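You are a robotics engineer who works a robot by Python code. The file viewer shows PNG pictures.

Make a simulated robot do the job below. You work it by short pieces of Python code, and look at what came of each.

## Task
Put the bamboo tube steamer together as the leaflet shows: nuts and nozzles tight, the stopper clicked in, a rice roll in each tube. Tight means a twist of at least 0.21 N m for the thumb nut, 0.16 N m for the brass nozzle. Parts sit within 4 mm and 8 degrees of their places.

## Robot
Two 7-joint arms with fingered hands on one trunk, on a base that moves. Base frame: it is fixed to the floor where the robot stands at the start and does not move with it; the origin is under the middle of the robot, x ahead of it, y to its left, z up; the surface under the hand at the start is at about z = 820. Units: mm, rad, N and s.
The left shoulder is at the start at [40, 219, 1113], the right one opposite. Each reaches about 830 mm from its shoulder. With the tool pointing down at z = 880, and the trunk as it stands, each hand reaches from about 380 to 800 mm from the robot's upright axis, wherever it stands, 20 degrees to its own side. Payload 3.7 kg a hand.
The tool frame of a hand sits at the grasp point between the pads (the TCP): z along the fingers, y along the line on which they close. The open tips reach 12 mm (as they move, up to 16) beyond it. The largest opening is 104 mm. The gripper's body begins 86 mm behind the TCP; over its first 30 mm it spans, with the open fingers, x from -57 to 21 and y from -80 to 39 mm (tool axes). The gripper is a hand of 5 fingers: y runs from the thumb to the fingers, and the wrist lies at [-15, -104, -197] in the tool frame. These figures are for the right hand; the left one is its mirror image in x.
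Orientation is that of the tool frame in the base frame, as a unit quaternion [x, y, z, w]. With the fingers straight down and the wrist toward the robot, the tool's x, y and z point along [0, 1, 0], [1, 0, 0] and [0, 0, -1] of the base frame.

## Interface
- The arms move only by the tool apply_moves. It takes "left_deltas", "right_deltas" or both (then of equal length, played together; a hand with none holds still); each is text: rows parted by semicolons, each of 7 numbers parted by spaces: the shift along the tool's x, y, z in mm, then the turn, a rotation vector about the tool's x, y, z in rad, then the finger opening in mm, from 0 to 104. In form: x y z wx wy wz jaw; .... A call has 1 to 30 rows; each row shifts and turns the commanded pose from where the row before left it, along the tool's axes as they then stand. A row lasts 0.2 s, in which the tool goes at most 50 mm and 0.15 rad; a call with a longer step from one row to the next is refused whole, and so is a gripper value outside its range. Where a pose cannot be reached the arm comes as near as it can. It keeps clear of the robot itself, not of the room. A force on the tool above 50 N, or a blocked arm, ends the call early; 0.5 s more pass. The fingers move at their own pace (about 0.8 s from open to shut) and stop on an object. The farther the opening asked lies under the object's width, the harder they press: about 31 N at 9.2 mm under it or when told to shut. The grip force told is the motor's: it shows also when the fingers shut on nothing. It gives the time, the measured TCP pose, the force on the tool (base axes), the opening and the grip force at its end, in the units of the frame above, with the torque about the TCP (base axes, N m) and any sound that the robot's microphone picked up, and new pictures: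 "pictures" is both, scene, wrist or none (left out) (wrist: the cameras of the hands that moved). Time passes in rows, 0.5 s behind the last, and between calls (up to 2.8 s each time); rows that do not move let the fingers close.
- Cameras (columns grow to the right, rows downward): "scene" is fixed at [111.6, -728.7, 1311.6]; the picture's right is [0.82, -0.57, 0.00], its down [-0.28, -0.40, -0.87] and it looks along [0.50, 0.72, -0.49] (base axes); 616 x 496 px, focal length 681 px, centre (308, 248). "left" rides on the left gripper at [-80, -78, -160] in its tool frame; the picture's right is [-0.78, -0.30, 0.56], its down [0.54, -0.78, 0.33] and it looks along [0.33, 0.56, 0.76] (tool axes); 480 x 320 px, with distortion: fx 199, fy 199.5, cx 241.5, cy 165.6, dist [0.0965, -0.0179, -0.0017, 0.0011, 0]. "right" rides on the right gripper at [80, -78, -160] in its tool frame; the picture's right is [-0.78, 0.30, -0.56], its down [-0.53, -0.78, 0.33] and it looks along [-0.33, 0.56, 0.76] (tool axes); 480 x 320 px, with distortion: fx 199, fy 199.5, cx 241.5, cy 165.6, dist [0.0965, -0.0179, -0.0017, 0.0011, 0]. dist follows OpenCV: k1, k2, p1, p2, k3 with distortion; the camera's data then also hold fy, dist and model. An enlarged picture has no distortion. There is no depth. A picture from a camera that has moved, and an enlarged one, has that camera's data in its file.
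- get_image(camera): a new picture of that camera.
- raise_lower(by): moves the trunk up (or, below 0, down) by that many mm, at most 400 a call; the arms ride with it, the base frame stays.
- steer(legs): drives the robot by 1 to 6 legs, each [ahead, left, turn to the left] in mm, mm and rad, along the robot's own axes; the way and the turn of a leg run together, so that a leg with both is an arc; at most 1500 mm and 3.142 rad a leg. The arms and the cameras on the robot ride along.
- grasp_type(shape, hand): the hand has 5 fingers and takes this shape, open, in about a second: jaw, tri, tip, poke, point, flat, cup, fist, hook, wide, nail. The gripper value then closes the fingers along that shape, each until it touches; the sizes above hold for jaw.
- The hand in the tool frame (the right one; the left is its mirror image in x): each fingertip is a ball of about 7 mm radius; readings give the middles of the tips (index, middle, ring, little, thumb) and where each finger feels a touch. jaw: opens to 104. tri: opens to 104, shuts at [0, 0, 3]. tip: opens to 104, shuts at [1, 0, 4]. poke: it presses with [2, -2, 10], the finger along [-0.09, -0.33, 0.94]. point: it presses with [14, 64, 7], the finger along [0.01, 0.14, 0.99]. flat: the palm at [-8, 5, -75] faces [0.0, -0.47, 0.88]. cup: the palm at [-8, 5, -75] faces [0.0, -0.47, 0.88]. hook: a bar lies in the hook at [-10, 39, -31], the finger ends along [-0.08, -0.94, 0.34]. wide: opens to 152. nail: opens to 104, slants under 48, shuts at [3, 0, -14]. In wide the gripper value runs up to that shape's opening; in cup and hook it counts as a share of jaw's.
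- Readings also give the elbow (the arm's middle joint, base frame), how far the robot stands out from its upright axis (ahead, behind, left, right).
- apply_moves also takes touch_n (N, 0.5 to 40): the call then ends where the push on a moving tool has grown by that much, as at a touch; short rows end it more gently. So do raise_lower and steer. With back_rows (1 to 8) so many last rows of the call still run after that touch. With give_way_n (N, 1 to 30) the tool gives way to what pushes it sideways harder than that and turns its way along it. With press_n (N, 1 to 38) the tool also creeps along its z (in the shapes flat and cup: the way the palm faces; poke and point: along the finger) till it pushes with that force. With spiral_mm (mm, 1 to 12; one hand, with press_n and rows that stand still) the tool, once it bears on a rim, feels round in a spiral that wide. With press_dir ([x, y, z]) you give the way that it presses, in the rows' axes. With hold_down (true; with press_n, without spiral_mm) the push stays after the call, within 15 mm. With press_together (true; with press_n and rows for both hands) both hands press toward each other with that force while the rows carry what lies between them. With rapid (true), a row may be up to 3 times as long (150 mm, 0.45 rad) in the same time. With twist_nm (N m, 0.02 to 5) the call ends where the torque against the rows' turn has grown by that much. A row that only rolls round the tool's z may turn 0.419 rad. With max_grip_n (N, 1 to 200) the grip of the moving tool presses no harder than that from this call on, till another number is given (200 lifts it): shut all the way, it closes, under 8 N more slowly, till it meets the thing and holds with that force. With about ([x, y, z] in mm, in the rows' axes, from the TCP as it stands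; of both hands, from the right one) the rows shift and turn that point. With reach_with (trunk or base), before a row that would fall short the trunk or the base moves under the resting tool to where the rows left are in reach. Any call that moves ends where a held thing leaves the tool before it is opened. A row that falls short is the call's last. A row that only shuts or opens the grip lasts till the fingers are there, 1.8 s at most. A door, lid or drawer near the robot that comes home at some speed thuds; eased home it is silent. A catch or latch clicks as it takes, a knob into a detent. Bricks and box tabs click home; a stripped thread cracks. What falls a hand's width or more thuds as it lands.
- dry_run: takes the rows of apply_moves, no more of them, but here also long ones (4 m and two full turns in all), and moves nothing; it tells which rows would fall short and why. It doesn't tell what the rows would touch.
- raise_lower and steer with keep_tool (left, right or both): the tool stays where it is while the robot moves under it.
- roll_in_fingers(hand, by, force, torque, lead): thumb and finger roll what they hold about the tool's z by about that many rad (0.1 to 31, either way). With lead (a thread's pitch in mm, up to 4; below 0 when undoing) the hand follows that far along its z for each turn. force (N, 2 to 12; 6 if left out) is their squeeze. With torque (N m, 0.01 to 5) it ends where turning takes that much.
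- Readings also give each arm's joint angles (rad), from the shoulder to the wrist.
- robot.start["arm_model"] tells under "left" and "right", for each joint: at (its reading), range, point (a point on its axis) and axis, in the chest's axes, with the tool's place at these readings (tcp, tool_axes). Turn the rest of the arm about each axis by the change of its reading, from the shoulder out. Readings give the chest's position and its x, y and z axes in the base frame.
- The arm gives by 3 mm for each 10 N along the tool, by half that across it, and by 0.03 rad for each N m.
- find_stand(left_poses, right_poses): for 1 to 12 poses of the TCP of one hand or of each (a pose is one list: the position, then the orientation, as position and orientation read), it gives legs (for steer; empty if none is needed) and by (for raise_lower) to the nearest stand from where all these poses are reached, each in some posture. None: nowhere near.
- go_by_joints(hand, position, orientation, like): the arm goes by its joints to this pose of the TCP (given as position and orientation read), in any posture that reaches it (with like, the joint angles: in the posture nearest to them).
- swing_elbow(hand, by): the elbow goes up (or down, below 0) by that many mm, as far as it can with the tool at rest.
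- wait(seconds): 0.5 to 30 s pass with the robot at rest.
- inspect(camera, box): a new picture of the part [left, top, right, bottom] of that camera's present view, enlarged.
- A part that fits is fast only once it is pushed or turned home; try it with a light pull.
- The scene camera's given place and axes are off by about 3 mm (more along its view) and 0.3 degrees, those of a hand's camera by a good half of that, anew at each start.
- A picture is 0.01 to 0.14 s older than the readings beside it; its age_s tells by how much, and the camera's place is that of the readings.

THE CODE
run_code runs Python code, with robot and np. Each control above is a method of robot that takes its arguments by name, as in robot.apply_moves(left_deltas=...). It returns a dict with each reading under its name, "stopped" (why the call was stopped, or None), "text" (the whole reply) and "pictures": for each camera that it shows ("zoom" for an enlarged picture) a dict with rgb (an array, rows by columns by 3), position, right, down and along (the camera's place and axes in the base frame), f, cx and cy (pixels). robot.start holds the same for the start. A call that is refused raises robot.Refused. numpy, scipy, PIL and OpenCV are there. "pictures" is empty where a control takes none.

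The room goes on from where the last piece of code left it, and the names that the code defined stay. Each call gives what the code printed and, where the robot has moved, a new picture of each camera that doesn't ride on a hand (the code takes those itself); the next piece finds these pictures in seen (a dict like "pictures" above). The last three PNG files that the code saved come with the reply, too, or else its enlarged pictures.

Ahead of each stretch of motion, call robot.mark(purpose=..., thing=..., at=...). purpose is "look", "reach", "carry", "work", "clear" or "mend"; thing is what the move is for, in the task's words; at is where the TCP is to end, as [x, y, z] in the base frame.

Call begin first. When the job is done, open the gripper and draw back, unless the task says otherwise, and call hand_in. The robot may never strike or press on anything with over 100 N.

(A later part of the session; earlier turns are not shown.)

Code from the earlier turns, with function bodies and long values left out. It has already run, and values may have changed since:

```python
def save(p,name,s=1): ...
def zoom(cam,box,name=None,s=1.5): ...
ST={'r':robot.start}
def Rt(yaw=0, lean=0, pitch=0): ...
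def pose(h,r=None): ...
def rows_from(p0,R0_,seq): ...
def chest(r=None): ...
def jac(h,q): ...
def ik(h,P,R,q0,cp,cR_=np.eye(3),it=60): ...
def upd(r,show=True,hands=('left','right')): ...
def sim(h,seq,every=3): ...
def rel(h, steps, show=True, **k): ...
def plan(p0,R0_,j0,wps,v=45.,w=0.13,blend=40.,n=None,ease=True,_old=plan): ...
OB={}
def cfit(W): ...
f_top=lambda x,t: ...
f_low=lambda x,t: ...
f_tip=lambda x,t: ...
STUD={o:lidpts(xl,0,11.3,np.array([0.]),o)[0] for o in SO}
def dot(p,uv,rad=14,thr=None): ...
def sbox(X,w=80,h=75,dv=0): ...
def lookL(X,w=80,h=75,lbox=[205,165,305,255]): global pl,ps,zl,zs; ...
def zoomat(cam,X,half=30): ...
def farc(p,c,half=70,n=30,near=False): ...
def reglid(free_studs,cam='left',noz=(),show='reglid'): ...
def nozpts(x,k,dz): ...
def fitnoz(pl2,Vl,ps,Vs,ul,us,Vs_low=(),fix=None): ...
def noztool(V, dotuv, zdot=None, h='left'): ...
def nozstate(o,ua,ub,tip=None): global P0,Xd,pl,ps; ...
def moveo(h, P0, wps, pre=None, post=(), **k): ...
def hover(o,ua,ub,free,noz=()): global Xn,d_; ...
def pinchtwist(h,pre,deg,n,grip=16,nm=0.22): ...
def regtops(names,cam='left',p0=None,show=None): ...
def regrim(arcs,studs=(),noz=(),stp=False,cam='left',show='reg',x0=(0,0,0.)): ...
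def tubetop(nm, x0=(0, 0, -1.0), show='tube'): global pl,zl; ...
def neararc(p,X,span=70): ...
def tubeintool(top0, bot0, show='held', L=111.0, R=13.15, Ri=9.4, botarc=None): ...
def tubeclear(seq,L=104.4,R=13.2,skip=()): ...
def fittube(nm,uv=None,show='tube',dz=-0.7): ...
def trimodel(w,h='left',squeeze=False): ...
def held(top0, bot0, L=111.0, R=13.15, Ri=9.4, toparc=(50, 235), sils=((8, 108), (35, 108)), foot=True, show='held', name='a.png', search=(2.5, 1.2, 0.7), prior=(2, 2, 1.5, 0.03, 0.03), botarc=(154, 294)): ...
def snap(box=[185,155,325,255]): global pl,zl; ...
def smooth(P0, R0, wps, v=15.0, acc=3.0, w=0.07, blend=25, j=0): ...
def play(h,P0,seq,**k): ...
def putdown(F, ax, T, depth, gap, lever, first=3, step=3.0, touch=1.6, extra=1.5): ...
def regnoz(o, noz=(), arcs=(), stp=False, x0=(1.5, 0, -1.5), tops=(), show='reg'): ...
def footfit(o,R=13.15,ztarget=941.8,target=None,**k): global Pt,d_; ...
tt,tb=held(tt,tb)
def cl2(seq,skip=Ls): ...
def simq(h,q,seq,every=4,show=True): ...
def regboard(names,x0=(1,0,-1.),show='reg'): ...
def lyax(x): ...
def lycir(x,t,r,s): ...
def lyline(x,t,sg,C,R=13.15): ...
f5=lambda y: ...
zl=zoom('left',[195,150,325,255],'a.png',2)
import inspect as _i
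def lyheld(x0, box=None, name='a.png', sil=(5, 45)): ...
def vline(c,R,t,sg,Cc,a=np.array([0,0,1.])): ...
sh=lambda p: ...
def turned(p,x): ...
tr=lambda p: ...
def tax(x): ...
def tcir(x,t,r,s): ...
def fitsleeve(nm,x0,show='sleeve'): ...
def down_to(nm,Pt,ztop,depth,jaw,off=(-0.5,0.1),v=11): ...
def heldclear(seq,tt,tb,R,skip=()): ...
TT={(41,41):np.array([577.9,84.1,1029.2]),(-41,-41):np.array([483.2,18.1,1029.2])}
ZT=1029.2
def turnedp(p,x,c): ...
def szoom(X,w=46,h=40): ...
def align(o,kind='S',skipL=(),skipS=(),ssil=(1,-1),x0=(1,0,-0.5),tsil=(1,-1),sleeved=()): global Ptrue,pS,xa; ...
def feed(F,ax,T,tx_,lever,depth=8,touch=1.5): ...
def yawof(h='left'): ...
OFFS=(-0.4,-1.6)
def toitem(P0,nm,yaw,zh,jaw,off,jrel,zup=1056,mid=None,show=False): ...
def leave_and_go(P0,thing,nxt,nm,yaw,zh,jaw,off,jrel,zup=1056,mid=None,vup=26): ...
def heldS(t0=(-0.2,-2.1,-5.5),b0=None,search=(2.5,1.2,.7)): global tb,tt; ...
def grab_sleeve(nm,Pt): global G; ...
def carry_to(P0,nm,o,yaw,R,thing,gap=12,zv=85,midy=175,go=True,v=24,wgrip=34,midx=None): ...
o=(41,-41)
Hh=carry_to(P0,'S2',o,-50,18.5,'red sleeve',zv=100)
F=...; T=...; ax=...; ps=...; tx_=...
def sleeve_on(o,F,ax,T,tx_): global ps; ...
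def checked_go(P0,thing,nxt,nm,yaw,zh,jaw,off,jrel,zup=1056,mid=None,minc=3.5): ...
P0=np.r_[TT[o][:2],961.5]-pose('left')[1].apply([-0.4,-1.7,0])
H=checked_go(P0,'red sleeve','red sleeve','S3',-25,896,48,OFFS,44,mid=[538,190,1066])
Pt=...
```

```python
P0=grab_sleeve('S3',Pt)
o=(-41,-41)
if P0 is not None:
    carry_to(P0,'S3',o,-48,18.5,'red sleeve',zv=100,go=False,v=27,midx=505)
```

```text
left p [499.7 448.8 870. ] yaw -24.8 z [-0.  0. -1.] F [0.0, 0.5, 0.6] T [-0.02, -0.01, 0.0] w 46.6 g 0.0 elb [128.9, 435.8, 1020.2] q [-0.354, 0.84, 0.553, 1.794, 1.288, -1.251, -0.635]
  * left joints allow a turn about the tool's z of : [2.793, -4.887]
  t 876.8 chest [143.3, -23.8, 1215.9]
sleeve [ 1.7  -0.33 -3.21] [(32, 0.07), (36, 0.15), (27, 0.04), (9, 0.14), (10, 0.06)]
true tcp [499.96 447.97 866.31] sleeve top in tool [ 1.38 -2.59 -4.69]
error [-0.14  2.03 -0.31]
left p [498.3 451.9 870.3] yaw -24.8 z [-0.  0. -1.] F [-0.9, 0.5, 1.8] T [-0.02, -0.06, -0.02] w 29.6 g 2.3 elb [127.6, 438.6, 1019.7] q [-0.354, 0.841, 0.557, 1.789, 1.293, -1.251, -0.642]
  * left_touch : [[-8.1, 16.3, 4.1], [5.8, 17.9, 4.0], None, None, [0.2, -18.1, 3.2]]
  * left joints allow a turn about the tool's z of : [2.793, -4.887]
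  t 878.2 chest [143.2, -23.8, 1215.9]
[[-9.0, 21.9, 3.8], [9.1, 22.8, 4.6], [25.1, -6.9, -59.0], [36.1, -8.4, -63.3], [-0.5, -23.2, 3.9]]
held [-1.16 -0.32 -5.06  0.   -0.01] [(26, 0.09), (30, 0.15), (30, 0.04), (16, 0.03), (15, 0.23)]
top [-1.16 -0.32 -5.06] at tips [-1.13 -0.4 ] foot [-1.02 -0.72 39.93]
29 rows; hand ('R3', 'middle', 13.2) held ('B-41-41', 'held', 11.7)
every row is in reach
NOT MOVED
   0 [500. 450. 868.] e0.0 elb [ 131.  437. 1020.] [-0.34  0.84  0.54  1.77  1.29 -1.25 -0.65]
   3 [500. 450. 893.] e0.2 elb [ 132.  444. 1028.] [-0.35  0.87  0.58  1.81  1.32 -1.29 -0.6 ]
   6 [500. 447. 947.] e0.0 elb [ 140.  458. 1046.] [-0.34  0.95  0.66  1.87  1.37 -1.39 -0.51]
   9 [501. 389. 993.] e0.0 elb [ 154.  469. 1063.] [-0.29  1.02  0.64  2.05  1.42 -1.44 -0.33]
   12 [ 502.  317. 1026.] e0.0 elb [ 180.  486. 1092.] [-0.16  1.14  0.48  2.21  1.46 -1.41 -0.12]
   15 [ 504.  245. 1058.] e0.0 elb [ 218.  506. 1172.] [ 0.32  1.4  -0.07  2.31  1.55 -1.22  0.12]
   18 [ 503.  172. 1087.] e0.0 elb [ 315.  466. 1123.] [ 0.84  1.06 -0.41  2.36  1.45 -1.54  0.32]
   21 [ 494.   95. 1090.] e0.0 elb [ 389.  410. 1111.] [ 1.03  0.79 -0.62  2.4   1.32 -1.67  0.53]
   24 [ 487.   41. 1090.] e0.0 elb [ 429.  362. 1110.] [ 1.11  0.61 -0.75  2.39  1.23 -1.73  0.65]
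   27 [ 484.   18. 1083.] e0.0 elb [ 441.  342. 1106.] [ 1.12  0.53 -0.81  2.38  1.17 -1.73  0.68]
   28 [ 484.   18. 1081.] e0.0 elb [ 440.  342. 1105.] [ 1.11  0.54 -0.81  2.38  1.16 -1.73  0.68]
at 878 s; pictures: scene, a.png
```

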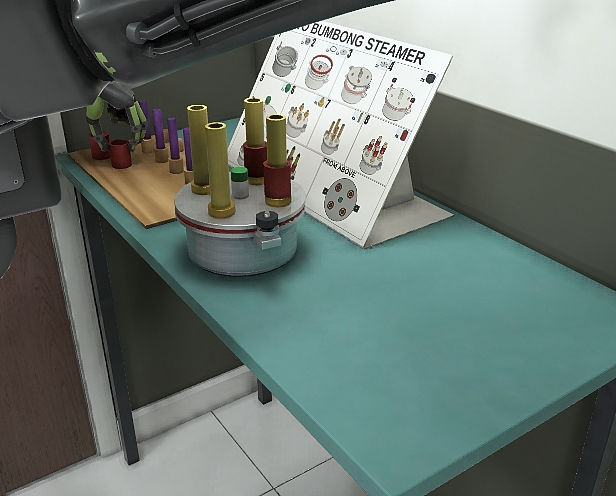

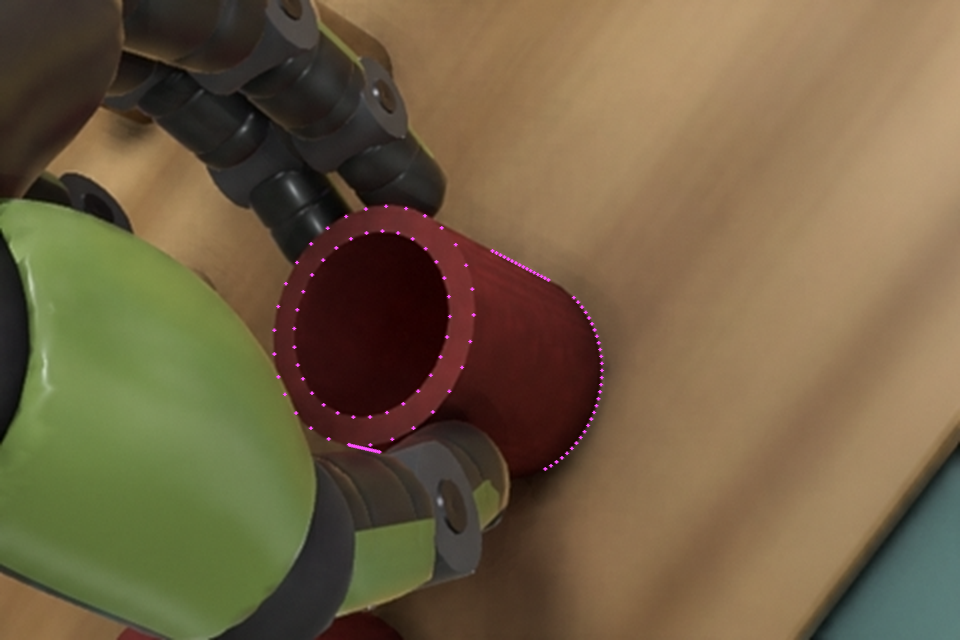

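```python
P0=np.r_[OB['S3'][:2],871]-pose('left')[1].apply(tt)
Hh=carry_to(P0,'S3',o,-48,18.5,'red sleeve',zv=100,v=27,midx=508)
if Hh is not None:
    snap([195,150,325,255]); heldS(tt,tb); ps=szoom(TT[o]+[0,0,16],60,60)
    F,ax,T,tx_=align(o,x0=(1.0,-0.5,-2.2),sleeved=((41,41),(41,-41)))
```

```text
29 rows; hand ('R3', 'middle', 14.5) held ('B-41-41', 'held', 11.7)
every row is in reach
left p [ 483.4   17.5 1085.7] yaw -47.8 z [ 0.  0. -1.] F [0.1, 0.6, 0.2] T [0.02, 0.0, -0.01] w 29.1 g 2.3 elb [442.4, 342.3, 1111.4] q [1.136, 0.531, -0.819, 2.384, 1.175, -1.737, 0.707]
  * left_touch : [[-7.7, 16.4, 3.7], [5.3, 16.0, 4.4], None, None, [-1.1, -18.1, 3.0]]
  * left joints allow a turn about the tool's z of : [3.84, -2.793]
  t 885.2 chest [144.7, -24.5, 1216.2]
tips [-8.3, 22.4, 4.4] [8.4, 21.1, 3.5] [-0.5, -23.2, 3.9]
[[-7.7, 16.4, 3.7], [5.3, 16.0, 4.4], None, None, [-1.1, -18.1, 3.0]]
held [-4.7  -2.7  -8.77  0.03 -0.01] [(12, 0.26), (7, 0.17), (26, 0.08), (16, 0.12), (16, 0.06)]
top [-4.7  -2.7  -8.77] at tips [-4.33 -2.78] foot [-3.36 -3.   36.21]
cam [ 1.7 -0.2 -2.3 -4.1 -1.7 -0.3] tcp [ 485.9   16.9 1082.8]
foot [ 483.67   16.56 1041.62] axis x100 [  1.3   3.9 -99.9] tube top [ 483.05   17.88 1029.2 ] tube axis x100 [   0.2   -0.  -100. ] corr [-0.62  1.32] gap 12.4
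{(-41, 41): [497.0, 98.8], (-41, -41): [483.0, 17.9], (41, 41): [578.1, 84.7], (41, -41): [564.3, 4.0]}
at 885 s; pictures: scene, a.png, b.png
```

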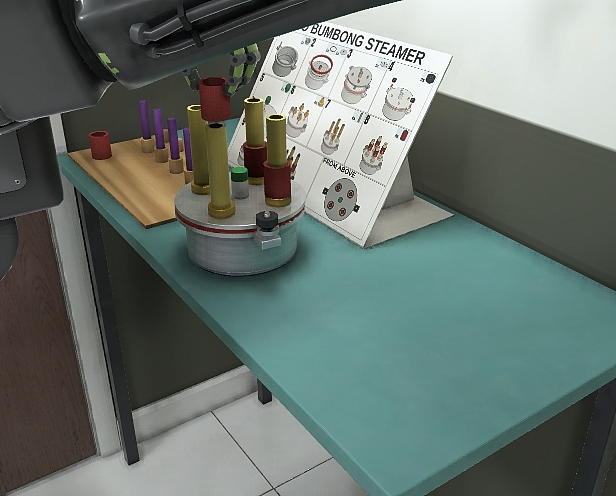

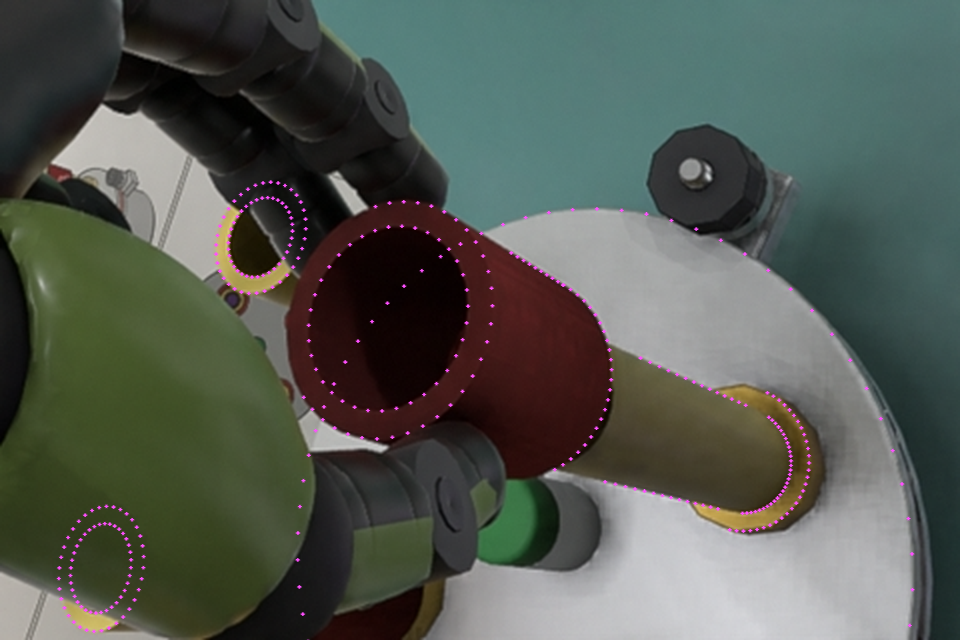

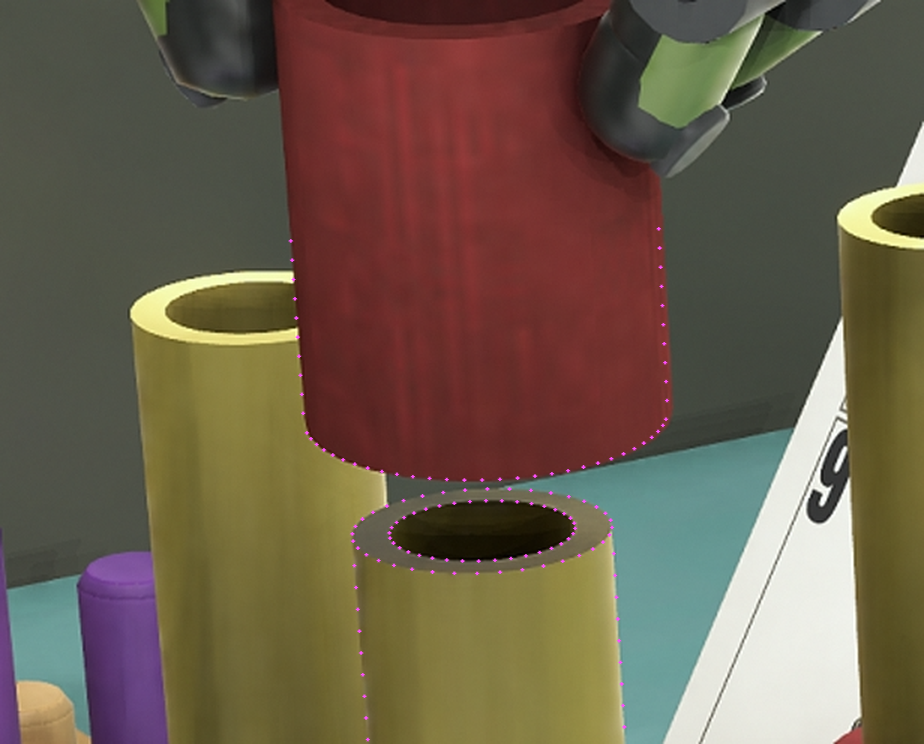

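```python
Rm=pose('left')[1]
tt=Rm.inv().apply(xa[6:9]-Ptrue); tb=Rm.inv().apply(F-Ptrue); print(tt,tb)
snap([195,150,325,255]); heldS(tt,tb); ps=szoom(TT[o]+[0,0,16],60,60)
F,ax,T,tx_=align(o,x0=(1.7,-0.2,-2.3),sleeved=((41,41),(41,-41)),skipL=((41,41),))
print(robot.get_image(camera='left').get('left_fingertips'))
```

```text
[-3.46 -0.28 -3.78] [-1.93 -1.24 41.19]
held [-3.76 -0.5  -4.37  0.04 -0.03] [(27, 0.08), (30, 0.12), (21, 0.15), (16, 0.05), (16, 0.02)]
top [-3.76 -0.5  -4.37] at tips [-3.46 -0.71] foot [-2.08 -1.68 40.59]
cam [ 2.1 -0.3 -2.2 -4.  -0.6  0.3] tcp [ 486.1   16.9 1082.7]
foot [ 483.93   16.51 1041.38] axis x100 [  1.2   3.9 -99.9] tube top [ 483.04   17.88 1029.2 ] tube axis x100 [   0.3   -0.  -100. ] corr [-0.89  1.37] gap 12.2
{(-41, 41): [497.1, 98.7], (-41, -41): [483.0, 17.9], (41, 41): [578.2, 84.7], (41, -41): [564.3, 4.0]}
None
at 885 s; pictures: a.png, b.png
```

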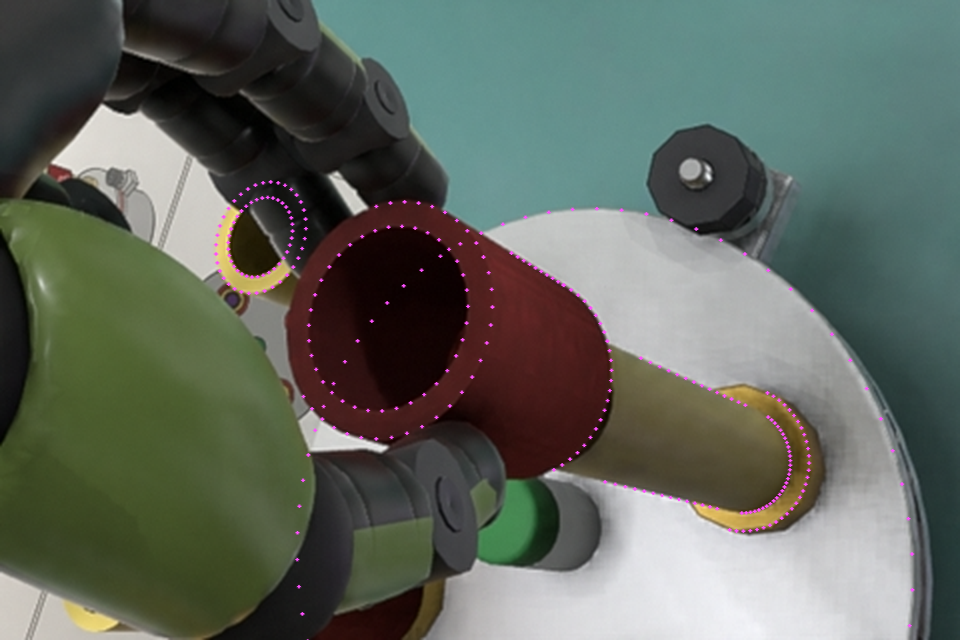

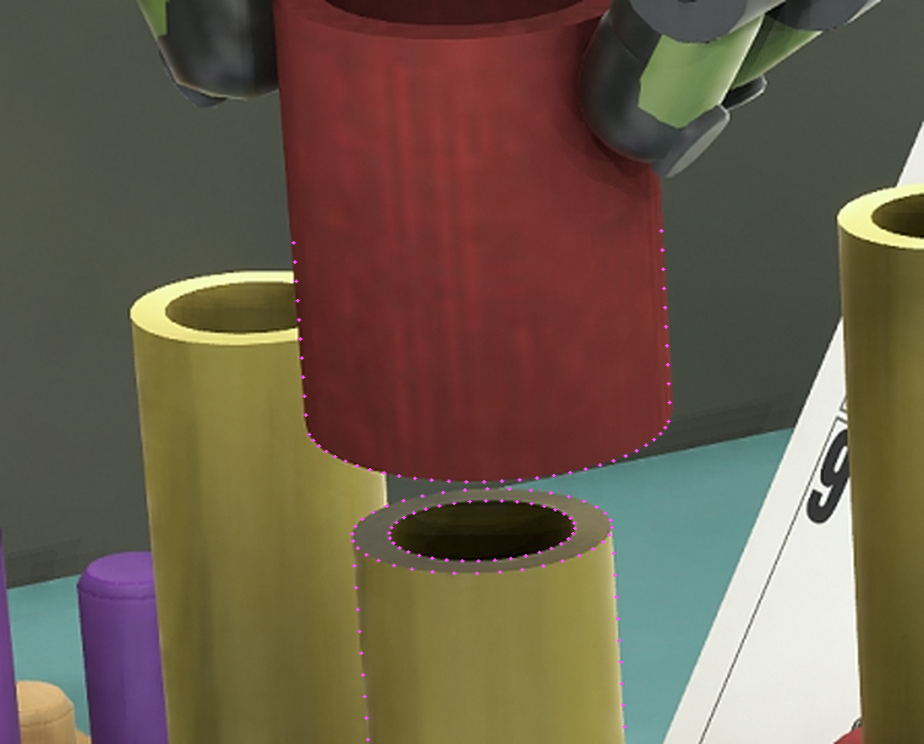

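```python
exec(_i.getsource(sleeve_on).replace('ZT-67.5','ZT-PALM')); PALM=66.5
th=(ax+tx_)/np.linalg.norm(ax+tx_)
ok=sleeve_on(o,F,ax,T,th)
```

```text
left p [ 482.1   20.4 1063.7] yaw -48.3 z [-0.   -0.02 -1.  ] F [0.3, 0.3, 0.1] T [-0.04, 0.03, 0.01] w 29.1 g 2.7 elb [429.0, 351.0, 1096.3] q [1.065, 0.571, -0.834, 2.405, 1.122, -1.679, 0.672]
  * left_touch : [[-9.1, 17.1, 4.0], [5.9, 16.0, 4.3], None, None, [-0.8, -18.0, 3.6]]
  * left joints allow a turn about the tool's z of : [3.84, -2.793]
  t 887.1 chest [144.6, -24.5, 1216.1]
down 22.0 [[-9.1, 17.1, 4.0], [5.9, 16.0, 4.3], None, None, [-0.8, -18.0, 3.6]]
held [-3.64 -0.43 -4.16  0.04 -0.02] [(26, 0.09), (30, 0.12), (30, 0.05), (16, 0.04), (16, 0.02)]
top [-3.64 -0.43 -4.16] at tips [-3.34 -0.58] foot [-1.91 -1.34 40.8 ]
moved in grip 0.34
rest 99.29822806332277 gap after 2.501771936677301
left p [482.9  20.3 967.4] yaw -48.3 z [-0.   -0.01 -1.  ] F [-0.2, 0.6, -0.3] T [0.01, 0.02, 0.01] w 29.1 g 1.7 elb [376.5, 373.7, 1045.0] q [0.801, 0.661, -0.984, 2.4, 0.822, -1.464, 0.567]
  * left_touch : [[-7.8, 17.4, 4.3], [6.2, 15.5, 3.9], None, None, [-1.5, -18.4, 2.9]]
  * left joints allow a turn about the tool's z of : [3.84, -0.698]
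  t 892.1 chest [144.4, -24.3, 1216.2]
down 96.30000000000007 [[-7.8, 17.4, 4.3], [6.2, 15.5, 3.9], None, None, [-1.5, -18.4, 2.9]]
at 892 s; pictures: scene, a.png, b.png
```

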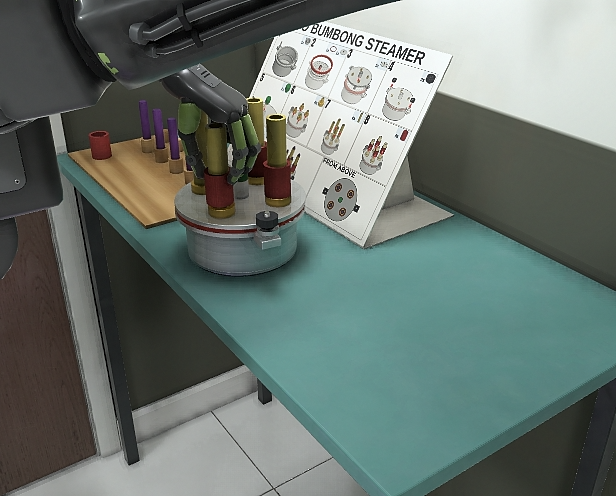

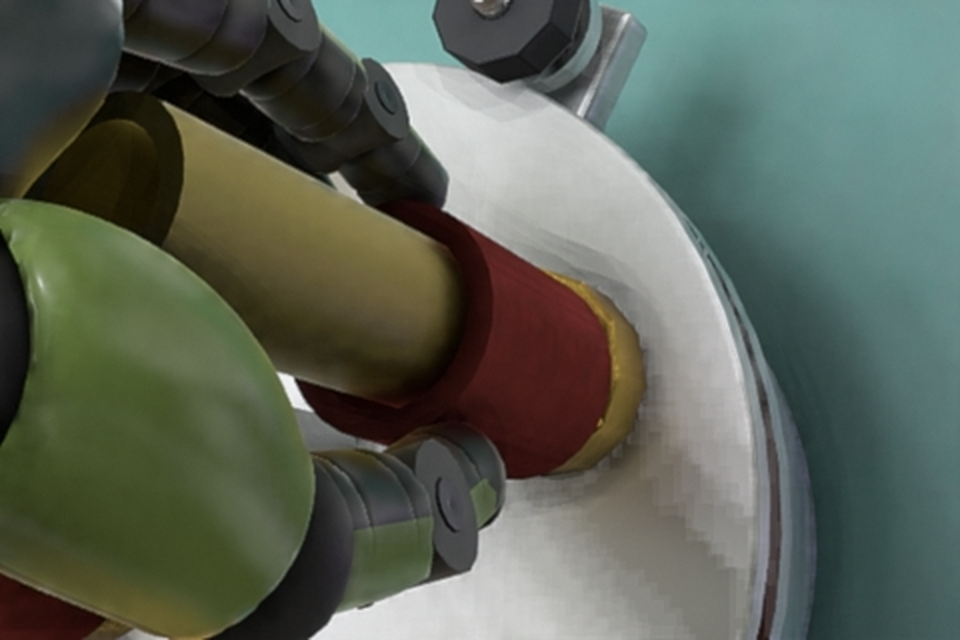

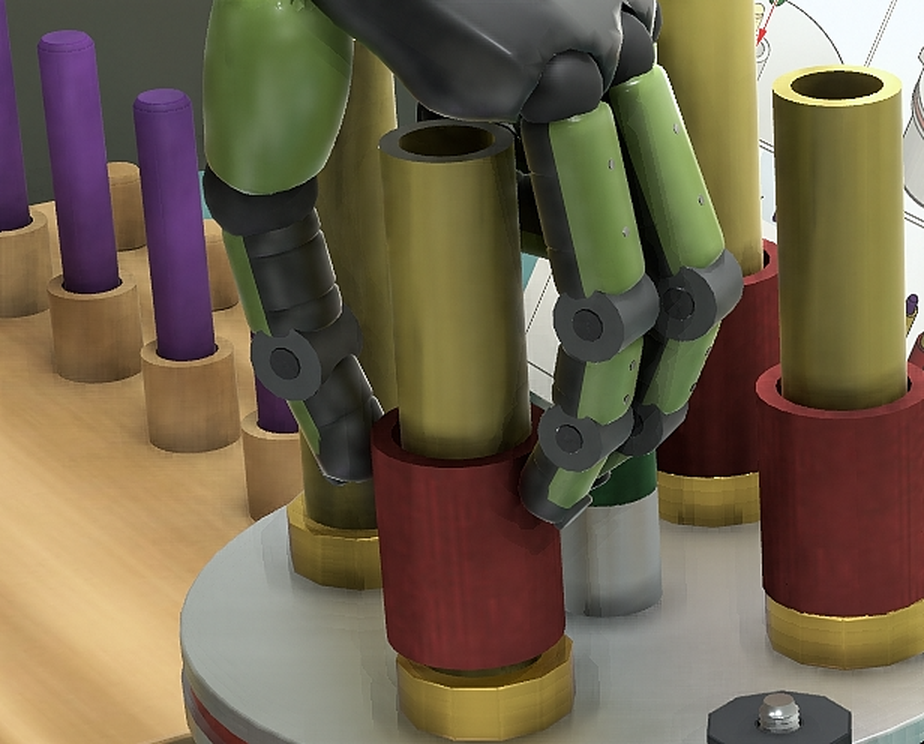

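```python
OB.pop('S3'); OB['V-41-41']=[*STUD[o][:2],18.5,964.5]
P0=np.r_[TT[o][:2],963.8]-pose('left')[1].apply([-3.3,-0.6,0])
P1,H,wps=toitem(P0,'S4',6,896,48,OFFS,46,mid=[520,260,1062]); sim('left',plan(P0,pose('left')[1],46,wps,v=40,blend=30),2)
H=checked_go(P0,'red sleeve','red sleeve','S4',6,896,48,OFFS,46,mid=[520,260,1062],minc=3)
if H is not None:
    snap([195,150,325,255]); Pt=fitsleeve('S4',np.array([0.6,0,-3.3])); zs=zoom('scene',sbox([531,50,975],150,130),'b.png',1.5)
```

```text
0 [486.  20. 979.] e0.0 elb [ 386.  372. 1050.] [ 0.83  0.65 -0.96  2.39  0.86 -1.49  0.57]
   2 [ 486.   22. 1049.] e0.0 elb [ 421.  358. 1086.] [ 1.02  0.6  -0.85  2.4   1.08 -1.64  0.64]
   4 [ 496.   92. 1065.] e0.0 elb [ 379.  415. 1103.] [ 0.97  0.82 -0.68  2.44  1.19 -1.62  0.63]
   6 [ 507.  169. 1064.] e0.0 elb [ 308.  471. 1126.] [ 0.82  1.1  -0.51  2.43  1.27 -1.5   0.56]
   8 [ 518.  247. 1061.] e0.1 elb [ 230.  505. 1183.] [ 0.59  1.42 -0.36  2.36  1.36 -1.25  0.49]
   10 [ 512.  321. 1039.] e0.0 elb [ 164.  496. 1308.] [ 0.41  1.89 -0.52  2.3   1.46 -0.71  0.46]
   12 [ 502.  393. 1012.] e0.0 elb [ 142.  485. 1334.] [ 0.46  2.01 -0.79  2.19  1.5  -0.49  0.38]
   14 [492. 466. 985.] e0.0 elb [ 137.  484. 1335.] [ 0.47  2.03 -0.96  2.04  1.6  -0.37  0.25]
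   16 [485. 516. 935.] e0.0 elb [ 150.  494. 1313.] [ 0.43  1.95 -1.09  1.89  1.58 -0.25  0.24]
   18 [485. 516. 896.] e0.0 elb [ 163.  501. 1290.] [ 0.4   1.86 -1.13  1.84  1.35 -0.19  0.43]
6 17 ('V-41-41', 'index', 6.2) ('S4', 'thumb', 16.6) every row is in reach
left p [ 482.3   21.1 1057. ] yaw -48.3 z [-0.   -0.01 -1.  ] F [0.2, -0.3, -0.3] T [0.02, 0.0, -0.02] w 47.5 g 0.0 elb [421.8, 355.1, 1090.7] q [1.044, 0.581, -0.838, 2.414, 1.105, -1.669, 0.665]
  * left joints allow a turn about the tool's z of : [3.84, -2.793]
  t 894.8 chest [144.6, -24.5, 1216.1]
left p [480.6 516.7 897.3] yaw 6.2 z [-0.01 -0.01 -1.  ] F [0.4, -0.1, -0.8] T [0.0, 0.0, 0.03] w 47.5 g 0.1 elb [152.7, 502.7, 1287.6] q [0.473, 1.874, -1.183, 1.857, 1.382, -0.216, 0.386]
  * left joints allow a turn about the tool's z of : [0.0, 0.0]
  t 899.4 chest [143.9, -22.7, 1216.4]
sleeve [-1.55  0.23 -4.05] [(33, 0.04), (36, 0.17), (30, 0.03), (10, 0.17), (10, 0.07)]
true tcp [480.36 517.47 892.42] sleeve top in tool [-2.18  3.32 21.41]
at 899 s; pictures: scene, a.png, b.png
```

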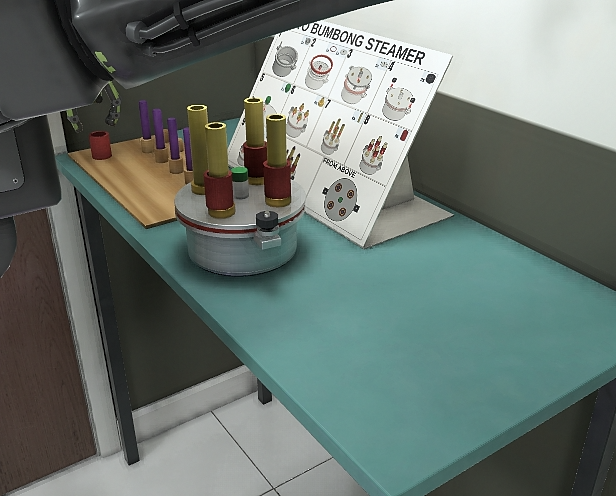

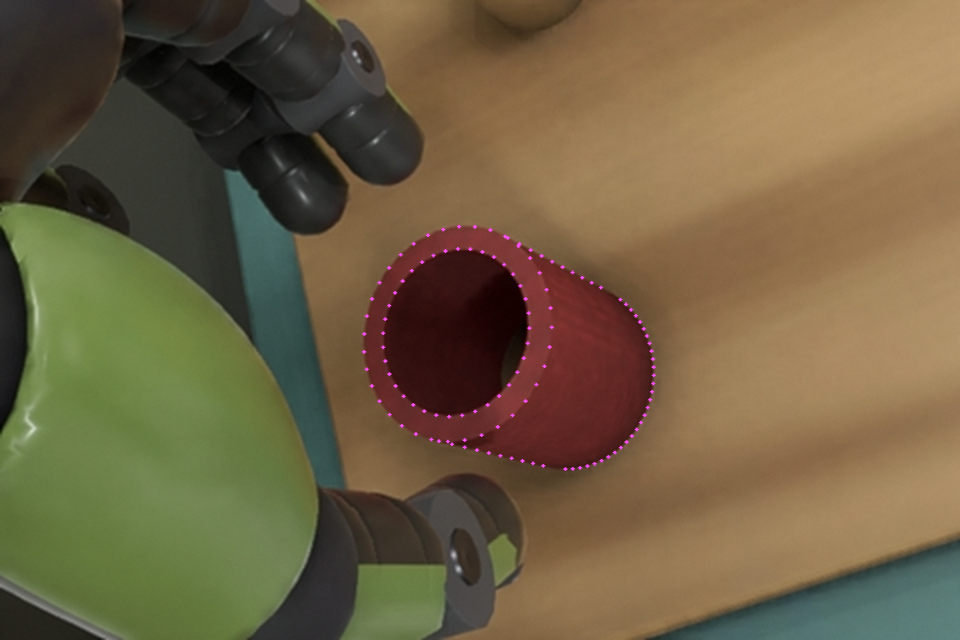

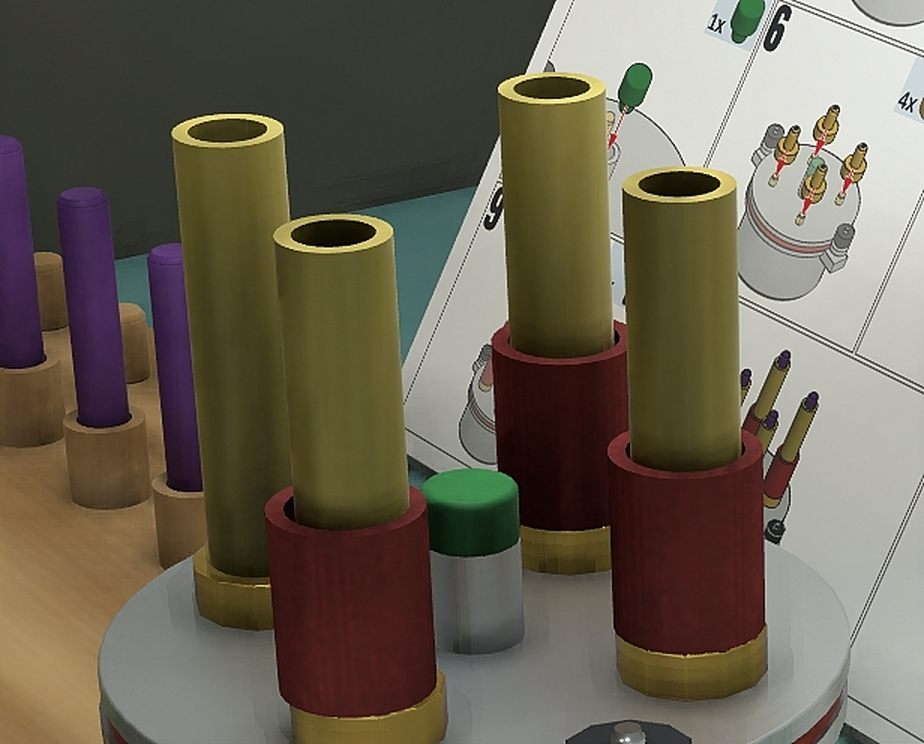

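```python
Rm=pose('left')[1]; Gs=np.r_[OB['S4'][:2],866]-Rt(6).apply([*OFFS,0])
seq=plan(Pt,Rm,48,[(Gs,Rt(6),48)],v=15)
o=(-41,41); Hh=TT[o]+[0,0,52]
seq+=plan(Gs,Rt(6),48,[(Gs+[0,0,100],Rt(3),48),(np.array([505,175,1090.]),Rt(-40),48),(Hh,Rt(-45),48),(Hh-[0,0,118],Rt(-45),48)],v=45,blend=40)
print(len(seq),robot.dry_run(left_deltas=rows_from(Pt,Rm,seq))['text'][:400]); sim('left',seq,2)
```

```text
18 every row is in reach
left fingertips at the last pose, as now bent (base frame): [[513.0, 70.0, 961.0], [525.0, 82.0, 961.0], [509.0, 120.0, 1021.0], [516.0, 129.0, 1027.0], [474.0, 121.0, 962.0]]
   0 [483. 517. 878.] e0.0 elb [ 162.  506. 1273.] [ 0.48  1.82 -1.22  1.82  1.27 -0.2   0.47]
   2 [485. 516. 884.] e0.0 elb [ 162.  506. 1277.] [ 0.47  1.83 -1.19  1.83  1.3  -0.2   0.44]
   4 [486. 505. 962.] e0.1 elb [ 140.  490. 1325.] [ 0.47  2.   -1.05  1.92  1.79 -0.31  0.01]
   6 [491. 425. 999.] e0.0 elb [ 137.  482. 1343.] [ 0.45  2.05 -0.89  2.12  1.72 -0.39  0.08]
   8 [ 495.  341. 1030.] e0.0 elb [ 148.  485. 1340.] [ 0.4   2.02 -0.64  2.27  1.65 -0.52  0.19]
   10 [ 500.  257. 1060.] e0.0 elb [ 188.  502. 1297.] [ 0.19  1.83 -0.15  2.36  1.6  -0.79  0.3 ]
   12 [ 503.  172. 1086.] e0.0 elb [ 253.  469. 1360.] [-0.34  2.07  0.44  2.38  1.69 -0.66  0.4 ]
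   14 [ 497.  100. 1053.] e0.0 elb [ 324.  407. 1406.] [-0.57  2.37  0.56  2.42  1.34 -0.45  0.87]
   16 [497.  99. 978.] e0.0 elb [ 373.  416. 1344.] [-0.91  2.33  0.62  2.42  0.81 -0.53  1.19]
   17 [497.  99. 963.] e0.0 elb [ 380.  418. 1328.] [-0.98  2.32  0.64  2.41  0.73 -0.55  1.21]
at 899 s; pictures: scene
```

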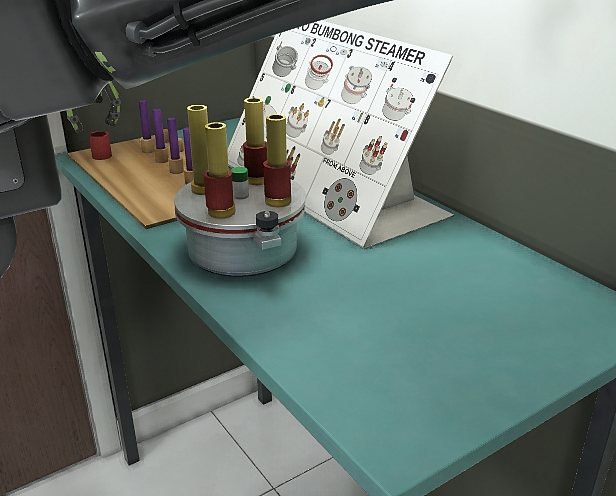

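```python
cp,cr=chest(); qn=np.array(ST['r']['left_joint angles']); Pr,Rr=pose('left')
def swingq(q,P,R,dz,n=40):
    q=np.array(q,float); z0=ik('left',P,R,q,cp,cr)[2][3][2]
    for i in range(400):
        p,Rm_,pts,J=jac('left',q); N=np.linalg.svd(J)[2][-1]
        e1=ik('left',P,R,q+0.01*N,cp,cr); e0=ik('left',P,R,q,cp,cr)
        s=np.sign((e1[2][3][2]-e0[2][3][2])*dz); q,e,pts=ik('left',P,R,q+0.02*s*N,cp,cr)
        if (pts[3][2]-z0-dz)*np.sign(dz)>=0: break
    return q,pts[3]
Gr=Gs+Pr-Pt
for dz in (0,-40,-70,-100):
    q0,e0=(qn,None) if dz==0 else swingq(qn,Pr,Rr,dz); print('swing',dz,q0.round(2),None if e0 is None else e0.round())
    for mx,my,mz,yw in ((505,175,1090,-40),(530,175,1090,-30),(520,247,1075,-21),(550,200,1088,-25),(560,200,1088,-40)):
        seq=plan(Pr,Rr,48,[(Gr,Rt(6),48)],v=15)+plan(Gr,Rt(6),48,[(Gr+[0,0,75],Rt(6),48),(np.array([mx,my,mz*1.]),Rt(yw),48),(Hh+[0,0,8],Rt(-45),48),(Hh,Rt(-45),48)],v=12,blend=40)
        Q=simq('left',q0,seq,show=False); print('   ',(mx,my,mz,yw),Q[-1].round(2),'max step',np.abs(np.diff(Q,axis=0)).max().round(2))
```

```text
swing 0 [ 0.47  1.87 -1.18  1.86  1.38 -0.22  0.39] None
    (505, 175, 1090, -40) [ 1.    0.81 -0.63  2.4   1.3  -1.64  0.52] max step 0.12
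    (530, 175, 1090, -30) [ 1.    0.82 -0.63  2.4   1.3  -1.64  0.52] max step 0.1
    (520, 247, 1075, -21) [ 0.99  0.8  -0.61  2.4   1.29 -1.65  0.52] max step 0.11
    (550, 200, 1088, -25) [ 1.    0.82 -0.63  2.4   1.3  -1.64  0.52] max step 0.1
    (560, 200, 1088, -40) [ 1.02  0.83 -0.66  2.4   1.3  -1.61  0.53] max step 0.1
swing -40 [ 1.07  1.84 -1.62  1.85  1.39 -0.4   0.26] [ 126.  505. 1247.]
    (505, 175, 1090, -40) [ 1.4   1.02 -1.11  2.4   1.39 -1.31  0.6 ] max step 0.06
    (530, 175, 1090, -30) [ 1.4   1.02 -1.11  2.4   1.39 -1.31  0.6 ] max step 0.06
    (520, 247, 1075, -21) [ 1.39  1.02 -1.1   2.4   1.39 -1.31  0.6 ] max step 0.06
    (550, 200, 1088, -25) [ 1.4   1.02 -1.11  2.4   1.39 -1.3   0.6 ] max step 0.06
    (560, 200, 1088, -40) [ 1.43  1.03 -1.14  2.4   1.39 -1.29  0.6 ] max step 0.06
swing -70 [ 1.48  1.86 -1.91  1.85  1.35 -0.52  0.2 ] [ 111.  504. 1217.]
    (505, 175, 1090, -40) [ 1.71  1.07 -1.46  2.4   1.43 -1.14  0.63] max step 0.04
    (530, 175, 1090, -30) [ 1.71  1.07 -1.46  2.4   1.43 -1.14  0.63] max step 0.04
    (520, 247, 1075, -21) [ 1.7   1.07 -1.45  2.4   1.43 -1.14  0.63] max step 0.04
    (550, 200, 1088, -25) [ 1.71  1.07 -1.46  2.4   1.43 -1.13  0.63] max step 0.04
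    (560, 200, 1088, -40) [ 1.74  1.07 -1.49  2.4   1.43 -1.12  0.63] max step 0.04
swing -100 [ 1.79  1.91 -2.12  1.85  1.32 -0.63  0.15] [  99.  499. 1188.]
    (505, 175, 1090, -40) [ 1.94  1.07 -1.72  2.4   1.45 -1.02  0.64] max step 0.05
    (530, 175, 1090, -30) [ 1.94  1.07 -1.72  2.4   1.45 -1.02  0.64] max step 0.05
    (520, 247, 1075, -21) [ 1.93  1.07 -1.71  2.4   1.45 -1.02  0.64] max step 0.05
    (550, 200, 1088, -25) [ 1.95  1.07 -1.72  2.4   1.45 -1.02  0.64] max step 0.05
    (560, 200, 1088, -40) [ 1.97  1.07 -1.75  2.4   1.46 -1.    0.65] max step 0.05
at 899 s; pictures: none, as the robot has not moved
```

```python
robot.mark(purpose='reach',thing='red sleeve',at=Gs.round().tolist())
r=upd(robot.swing_elbow(hand='left',by=-55),hands=('left',))
snap([195,150,325,255]); Pt=fitsleeve('S4',np.array([-1.5,0.2,-4.0]))
```

```text
left p [478.7 517.8 897.8] yaw 6.2 z [-0.01 -0.01 -1.  ] F [0.2, 0.0, 1.0] T [-0.01, 0.0, -0.03] w 47.5 g 0.1 elb [115.5, 502.3, 1236.1] q [1.213, 1.854, -1.714, 1.861, 1.368, -0.443, 0.241]
  t 901.1 chest [142.7, -22.9, 1214.3]
sleeve [-0.84  0.66 -4.97] [(33, 0.03), (36, 0.17), (30, 0.04), (10, 0.15), (10, 0.06)]
true tcp [479.89 517.2  892.13] sleeve top in tool [-1.96  3.82 21.11]
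at 901 s; pictures: scene, a.png
```

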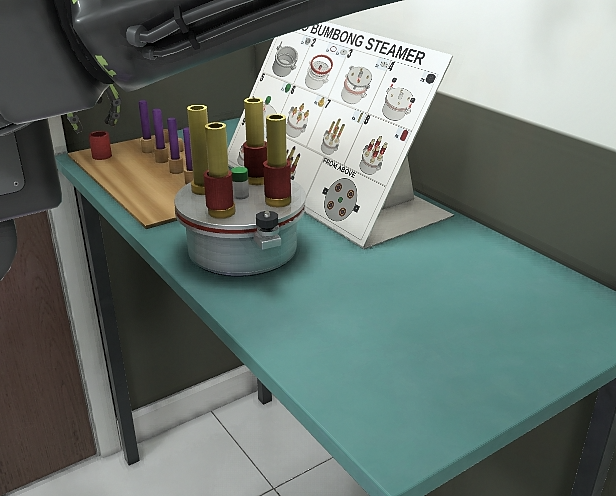

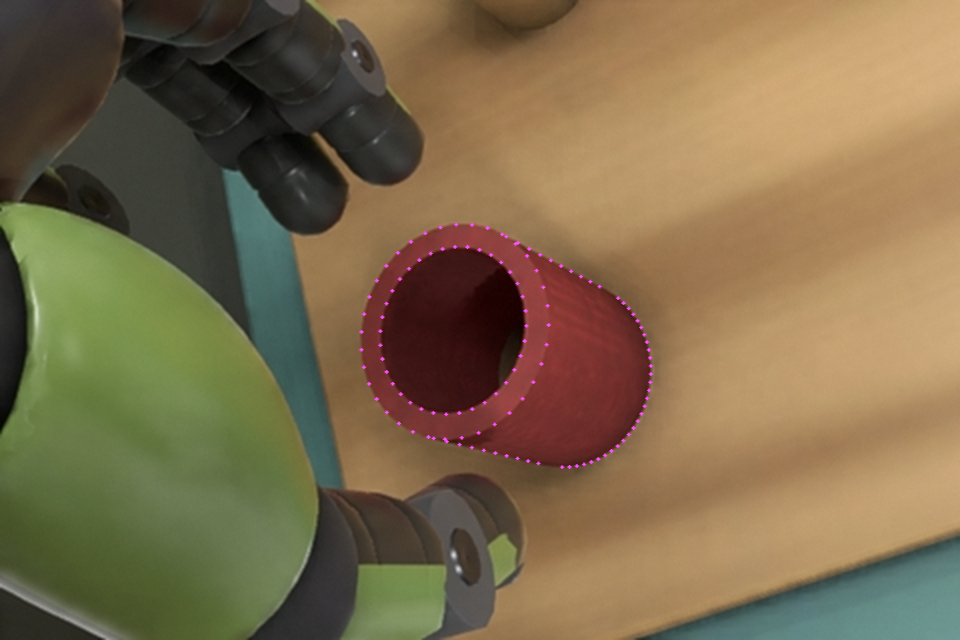

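```python
OFFS=(0.1,-1.6)
P0=grab_sleeve('S4',Pt)
if P0 is not None:
    P0=np.r_[OB['S4'][:2],871]-pose('left')[1].apply(tt); carry_to(P0,'S4',o,-45,18.5,'red sleeve',zv=75,go=False,v=26,midx=512)
```

```text
left p [484.3 515.2 870.3] yaw 6.1 z [-0.  0. -1.] F [-0.2, 0.3, 0.1] T [0.0, 0.0, 0.0] w 47.5 g 0.1 elb [130.8, 506.3, 1229.9] q [1.19, 1.796, -1.773, 1.829, 1.237, -0.365, 0.367]
  * left joints allow a turn about the tool's z of : [0.0, 0.0]
  t 902.1 chest [143.0, -22.9, 1214.4]
sleeve [-2.16  0.74 -3.22] [(34, 0.05), (36, 0.14), (30, 0.04), (7, 0.11), (10, 0.09)]
true tcp [485.27 515.33 867.52] sleeve top in tool [ 0.32 -1.52 -3.48]
error [ 0.06  0.22 -1.52]
left p [485.1 515.6 870.1] yaw 6.1 z [-0.  0. -1.] F [0.3, -0.7, -0.3] T [0.02, 0.0, 0.0] w 31.9 g 3.1 elb [132.3, 508.4, 1232.5] q [1.189, 1.798, -1.773, 1.827, 1.241, -0.361, 0.363]
  * left_mean force : [0.0, -0.05, 0.08]
  * left_touch : [None, [8.2, 15.4, 4.3], None, None, [1.0, -19.6, 2.6]]
  * right_mean force : [-0.04, 0.0, 0.01]
  * left joints allow a turn about the tool's z of : [0.0, 0.0]
  t 903.4 chest [143.0, -23.0, 1214.4]
[[-8.8, 19.9, 4.1], [9.1, 22.2, 3.1], [24.9, -7.8, -56.0], [35.5, -8.2, -62.0], [0.2, -26.2, 2.9]]
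held [ 0.16 -2.22 -4.3   0.01 -0.02] [(26, 0.13), (30, 0.11), (30, 0.04), (16, 0.03), (14, 0.19)]
top [ 0.16 -2.22 -4.3 ] at tips [ 0.22 -2.41] foot [ 0.48 -3.33 40.68]
28 rows; hand ('R4', 'index', 31.1) held ('B-4141', 'held', 11.7)
every row is in reach
NOT MOVED
   0 [486. 516. 869.] e0.0 elb [ 137.  508. 1229.] [ 1.19  1.78 -1.78  1.81  1.25 -0.35  0.36]
   3 [486. 516. 894.] e0.0 elb [ 125.  506. 1235.] [ 1.2   1.83 -1.71  1.85  1.32 -0.43  0.29]
   6 [487. 499. 944.] e0.0 elb [ 106.  501. 1241.] [ 1.24  1.89 -1.59  1.94  1.42 -0.59  0.2 ]
   9 [492. 432. 978.] e0.0 elb [ 107.  502. 1240.] [ 1.27  1.89 -1.49  2.1   1.43 -0.71  0.18]
   12 [ 498.  362. 1009.] e0.0 elb [ 128.  506. 1234.] [ 1.31  1.82 -1.39  2.23  1.46 -0.84  0.19]
   15 [ 503.  291. 1040.] e0.0 elb [ 171.  511. 1224.] [ 1.36  1.67 -1.29  2.31  1.5  -0.98  0.23]
   18 [ 508.  221. 1071.] e0.0 elb [ 237.  507. 1215.] [ 1.43  1.46 -1.21  2.34  1.55 -1.12  0.28]
   21 [ 508.  152. 1090.] e0.0 elb [ 309.  485. 1213.] [ 1.5   1.22 -1.18  2.35  1.53 -1.21  0.41]
   24 [ 501.  108. 1089.] e0.2 elb [ 351.  463. 1214.] [ 1.52  1.07 -1.2   2.38  1.45 -1.25  0.57]
   27 [ 499.   96. 1082.] e0.0 elb [ 362.  456. 1211.] [ 1.51  1.03 -1.22  2.39  1.41 -1.25  0.61]
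at 903 s; pictures: scene, a.png
```

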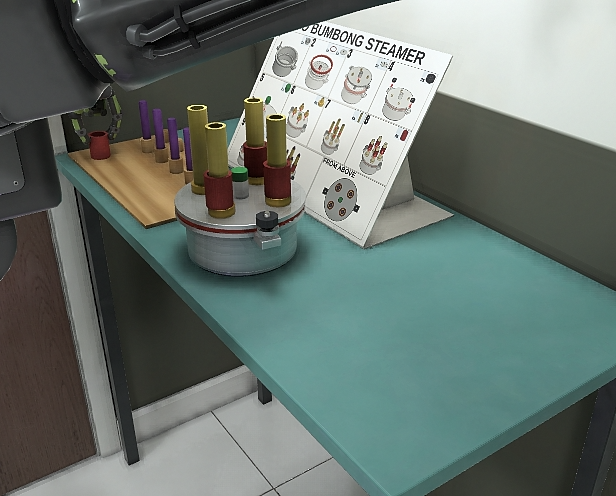

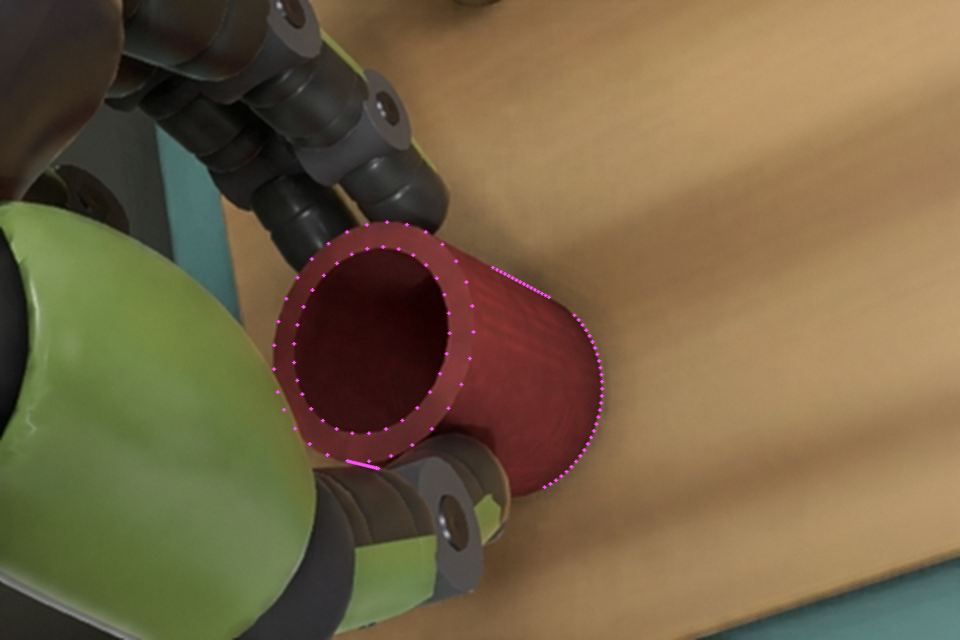

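```python
robot.mark(purpose='carry',thing='red sleeve',at=[499,96,1082])
Rm=pose('left')[1]
r=play('left',P0,smooth(P0,Rm,[(P0+[0,0,25],Rm,0)],v=12,acc=3,j=0)); print(r.get('left_touch'))
snap([195,150,325,255]); heldS(tt,tb); P0=P0+[0,0,25]
```

```text
left p [485.3 515.5 895.1] yaw 6.1 z [-0.  0. -1.] F [-0.4, 0.4, 0.0] T [-0.01, -0.01, 0.04] w 28.8 g 2.2 elb [122.8, 507.6, 1234.6] q [1.194, 1.836, -1.703, 1.862, 1.311, -0.433, 0.3]
  * left_touch : [[-5.5, 13.9, 4.2], [8.0, 15.5, 3.9], None, None, [1.1, -18.9, 2.5]]
  * left joints allow a turn about the tool's z of : [0.0, 0.0]
  t 904.9 chest [143.0, -23.0, 1214.4]
tips [-8.8, 19.9, 4.1] [9.1, 22.2, 3.1] [0.5, -24.4, 3.3]
[[-5.5, 13.9, 4.2], [8.0, 15.5, 3.9], None, None, [1.1, -18.9, 2.5]]
held [-0.13 -1.87 -3.75  0.03 -0.  ] [(20, 0.13), (30, 0.08), (30, 0.02), (16, 0.01)]
top [-0.13 -1.87 -3.75] at tips [ 0.07 -1.9 ] foot [ 1.11 -2.04 41.23]
at 905 s; pictures: scene, a.png
```

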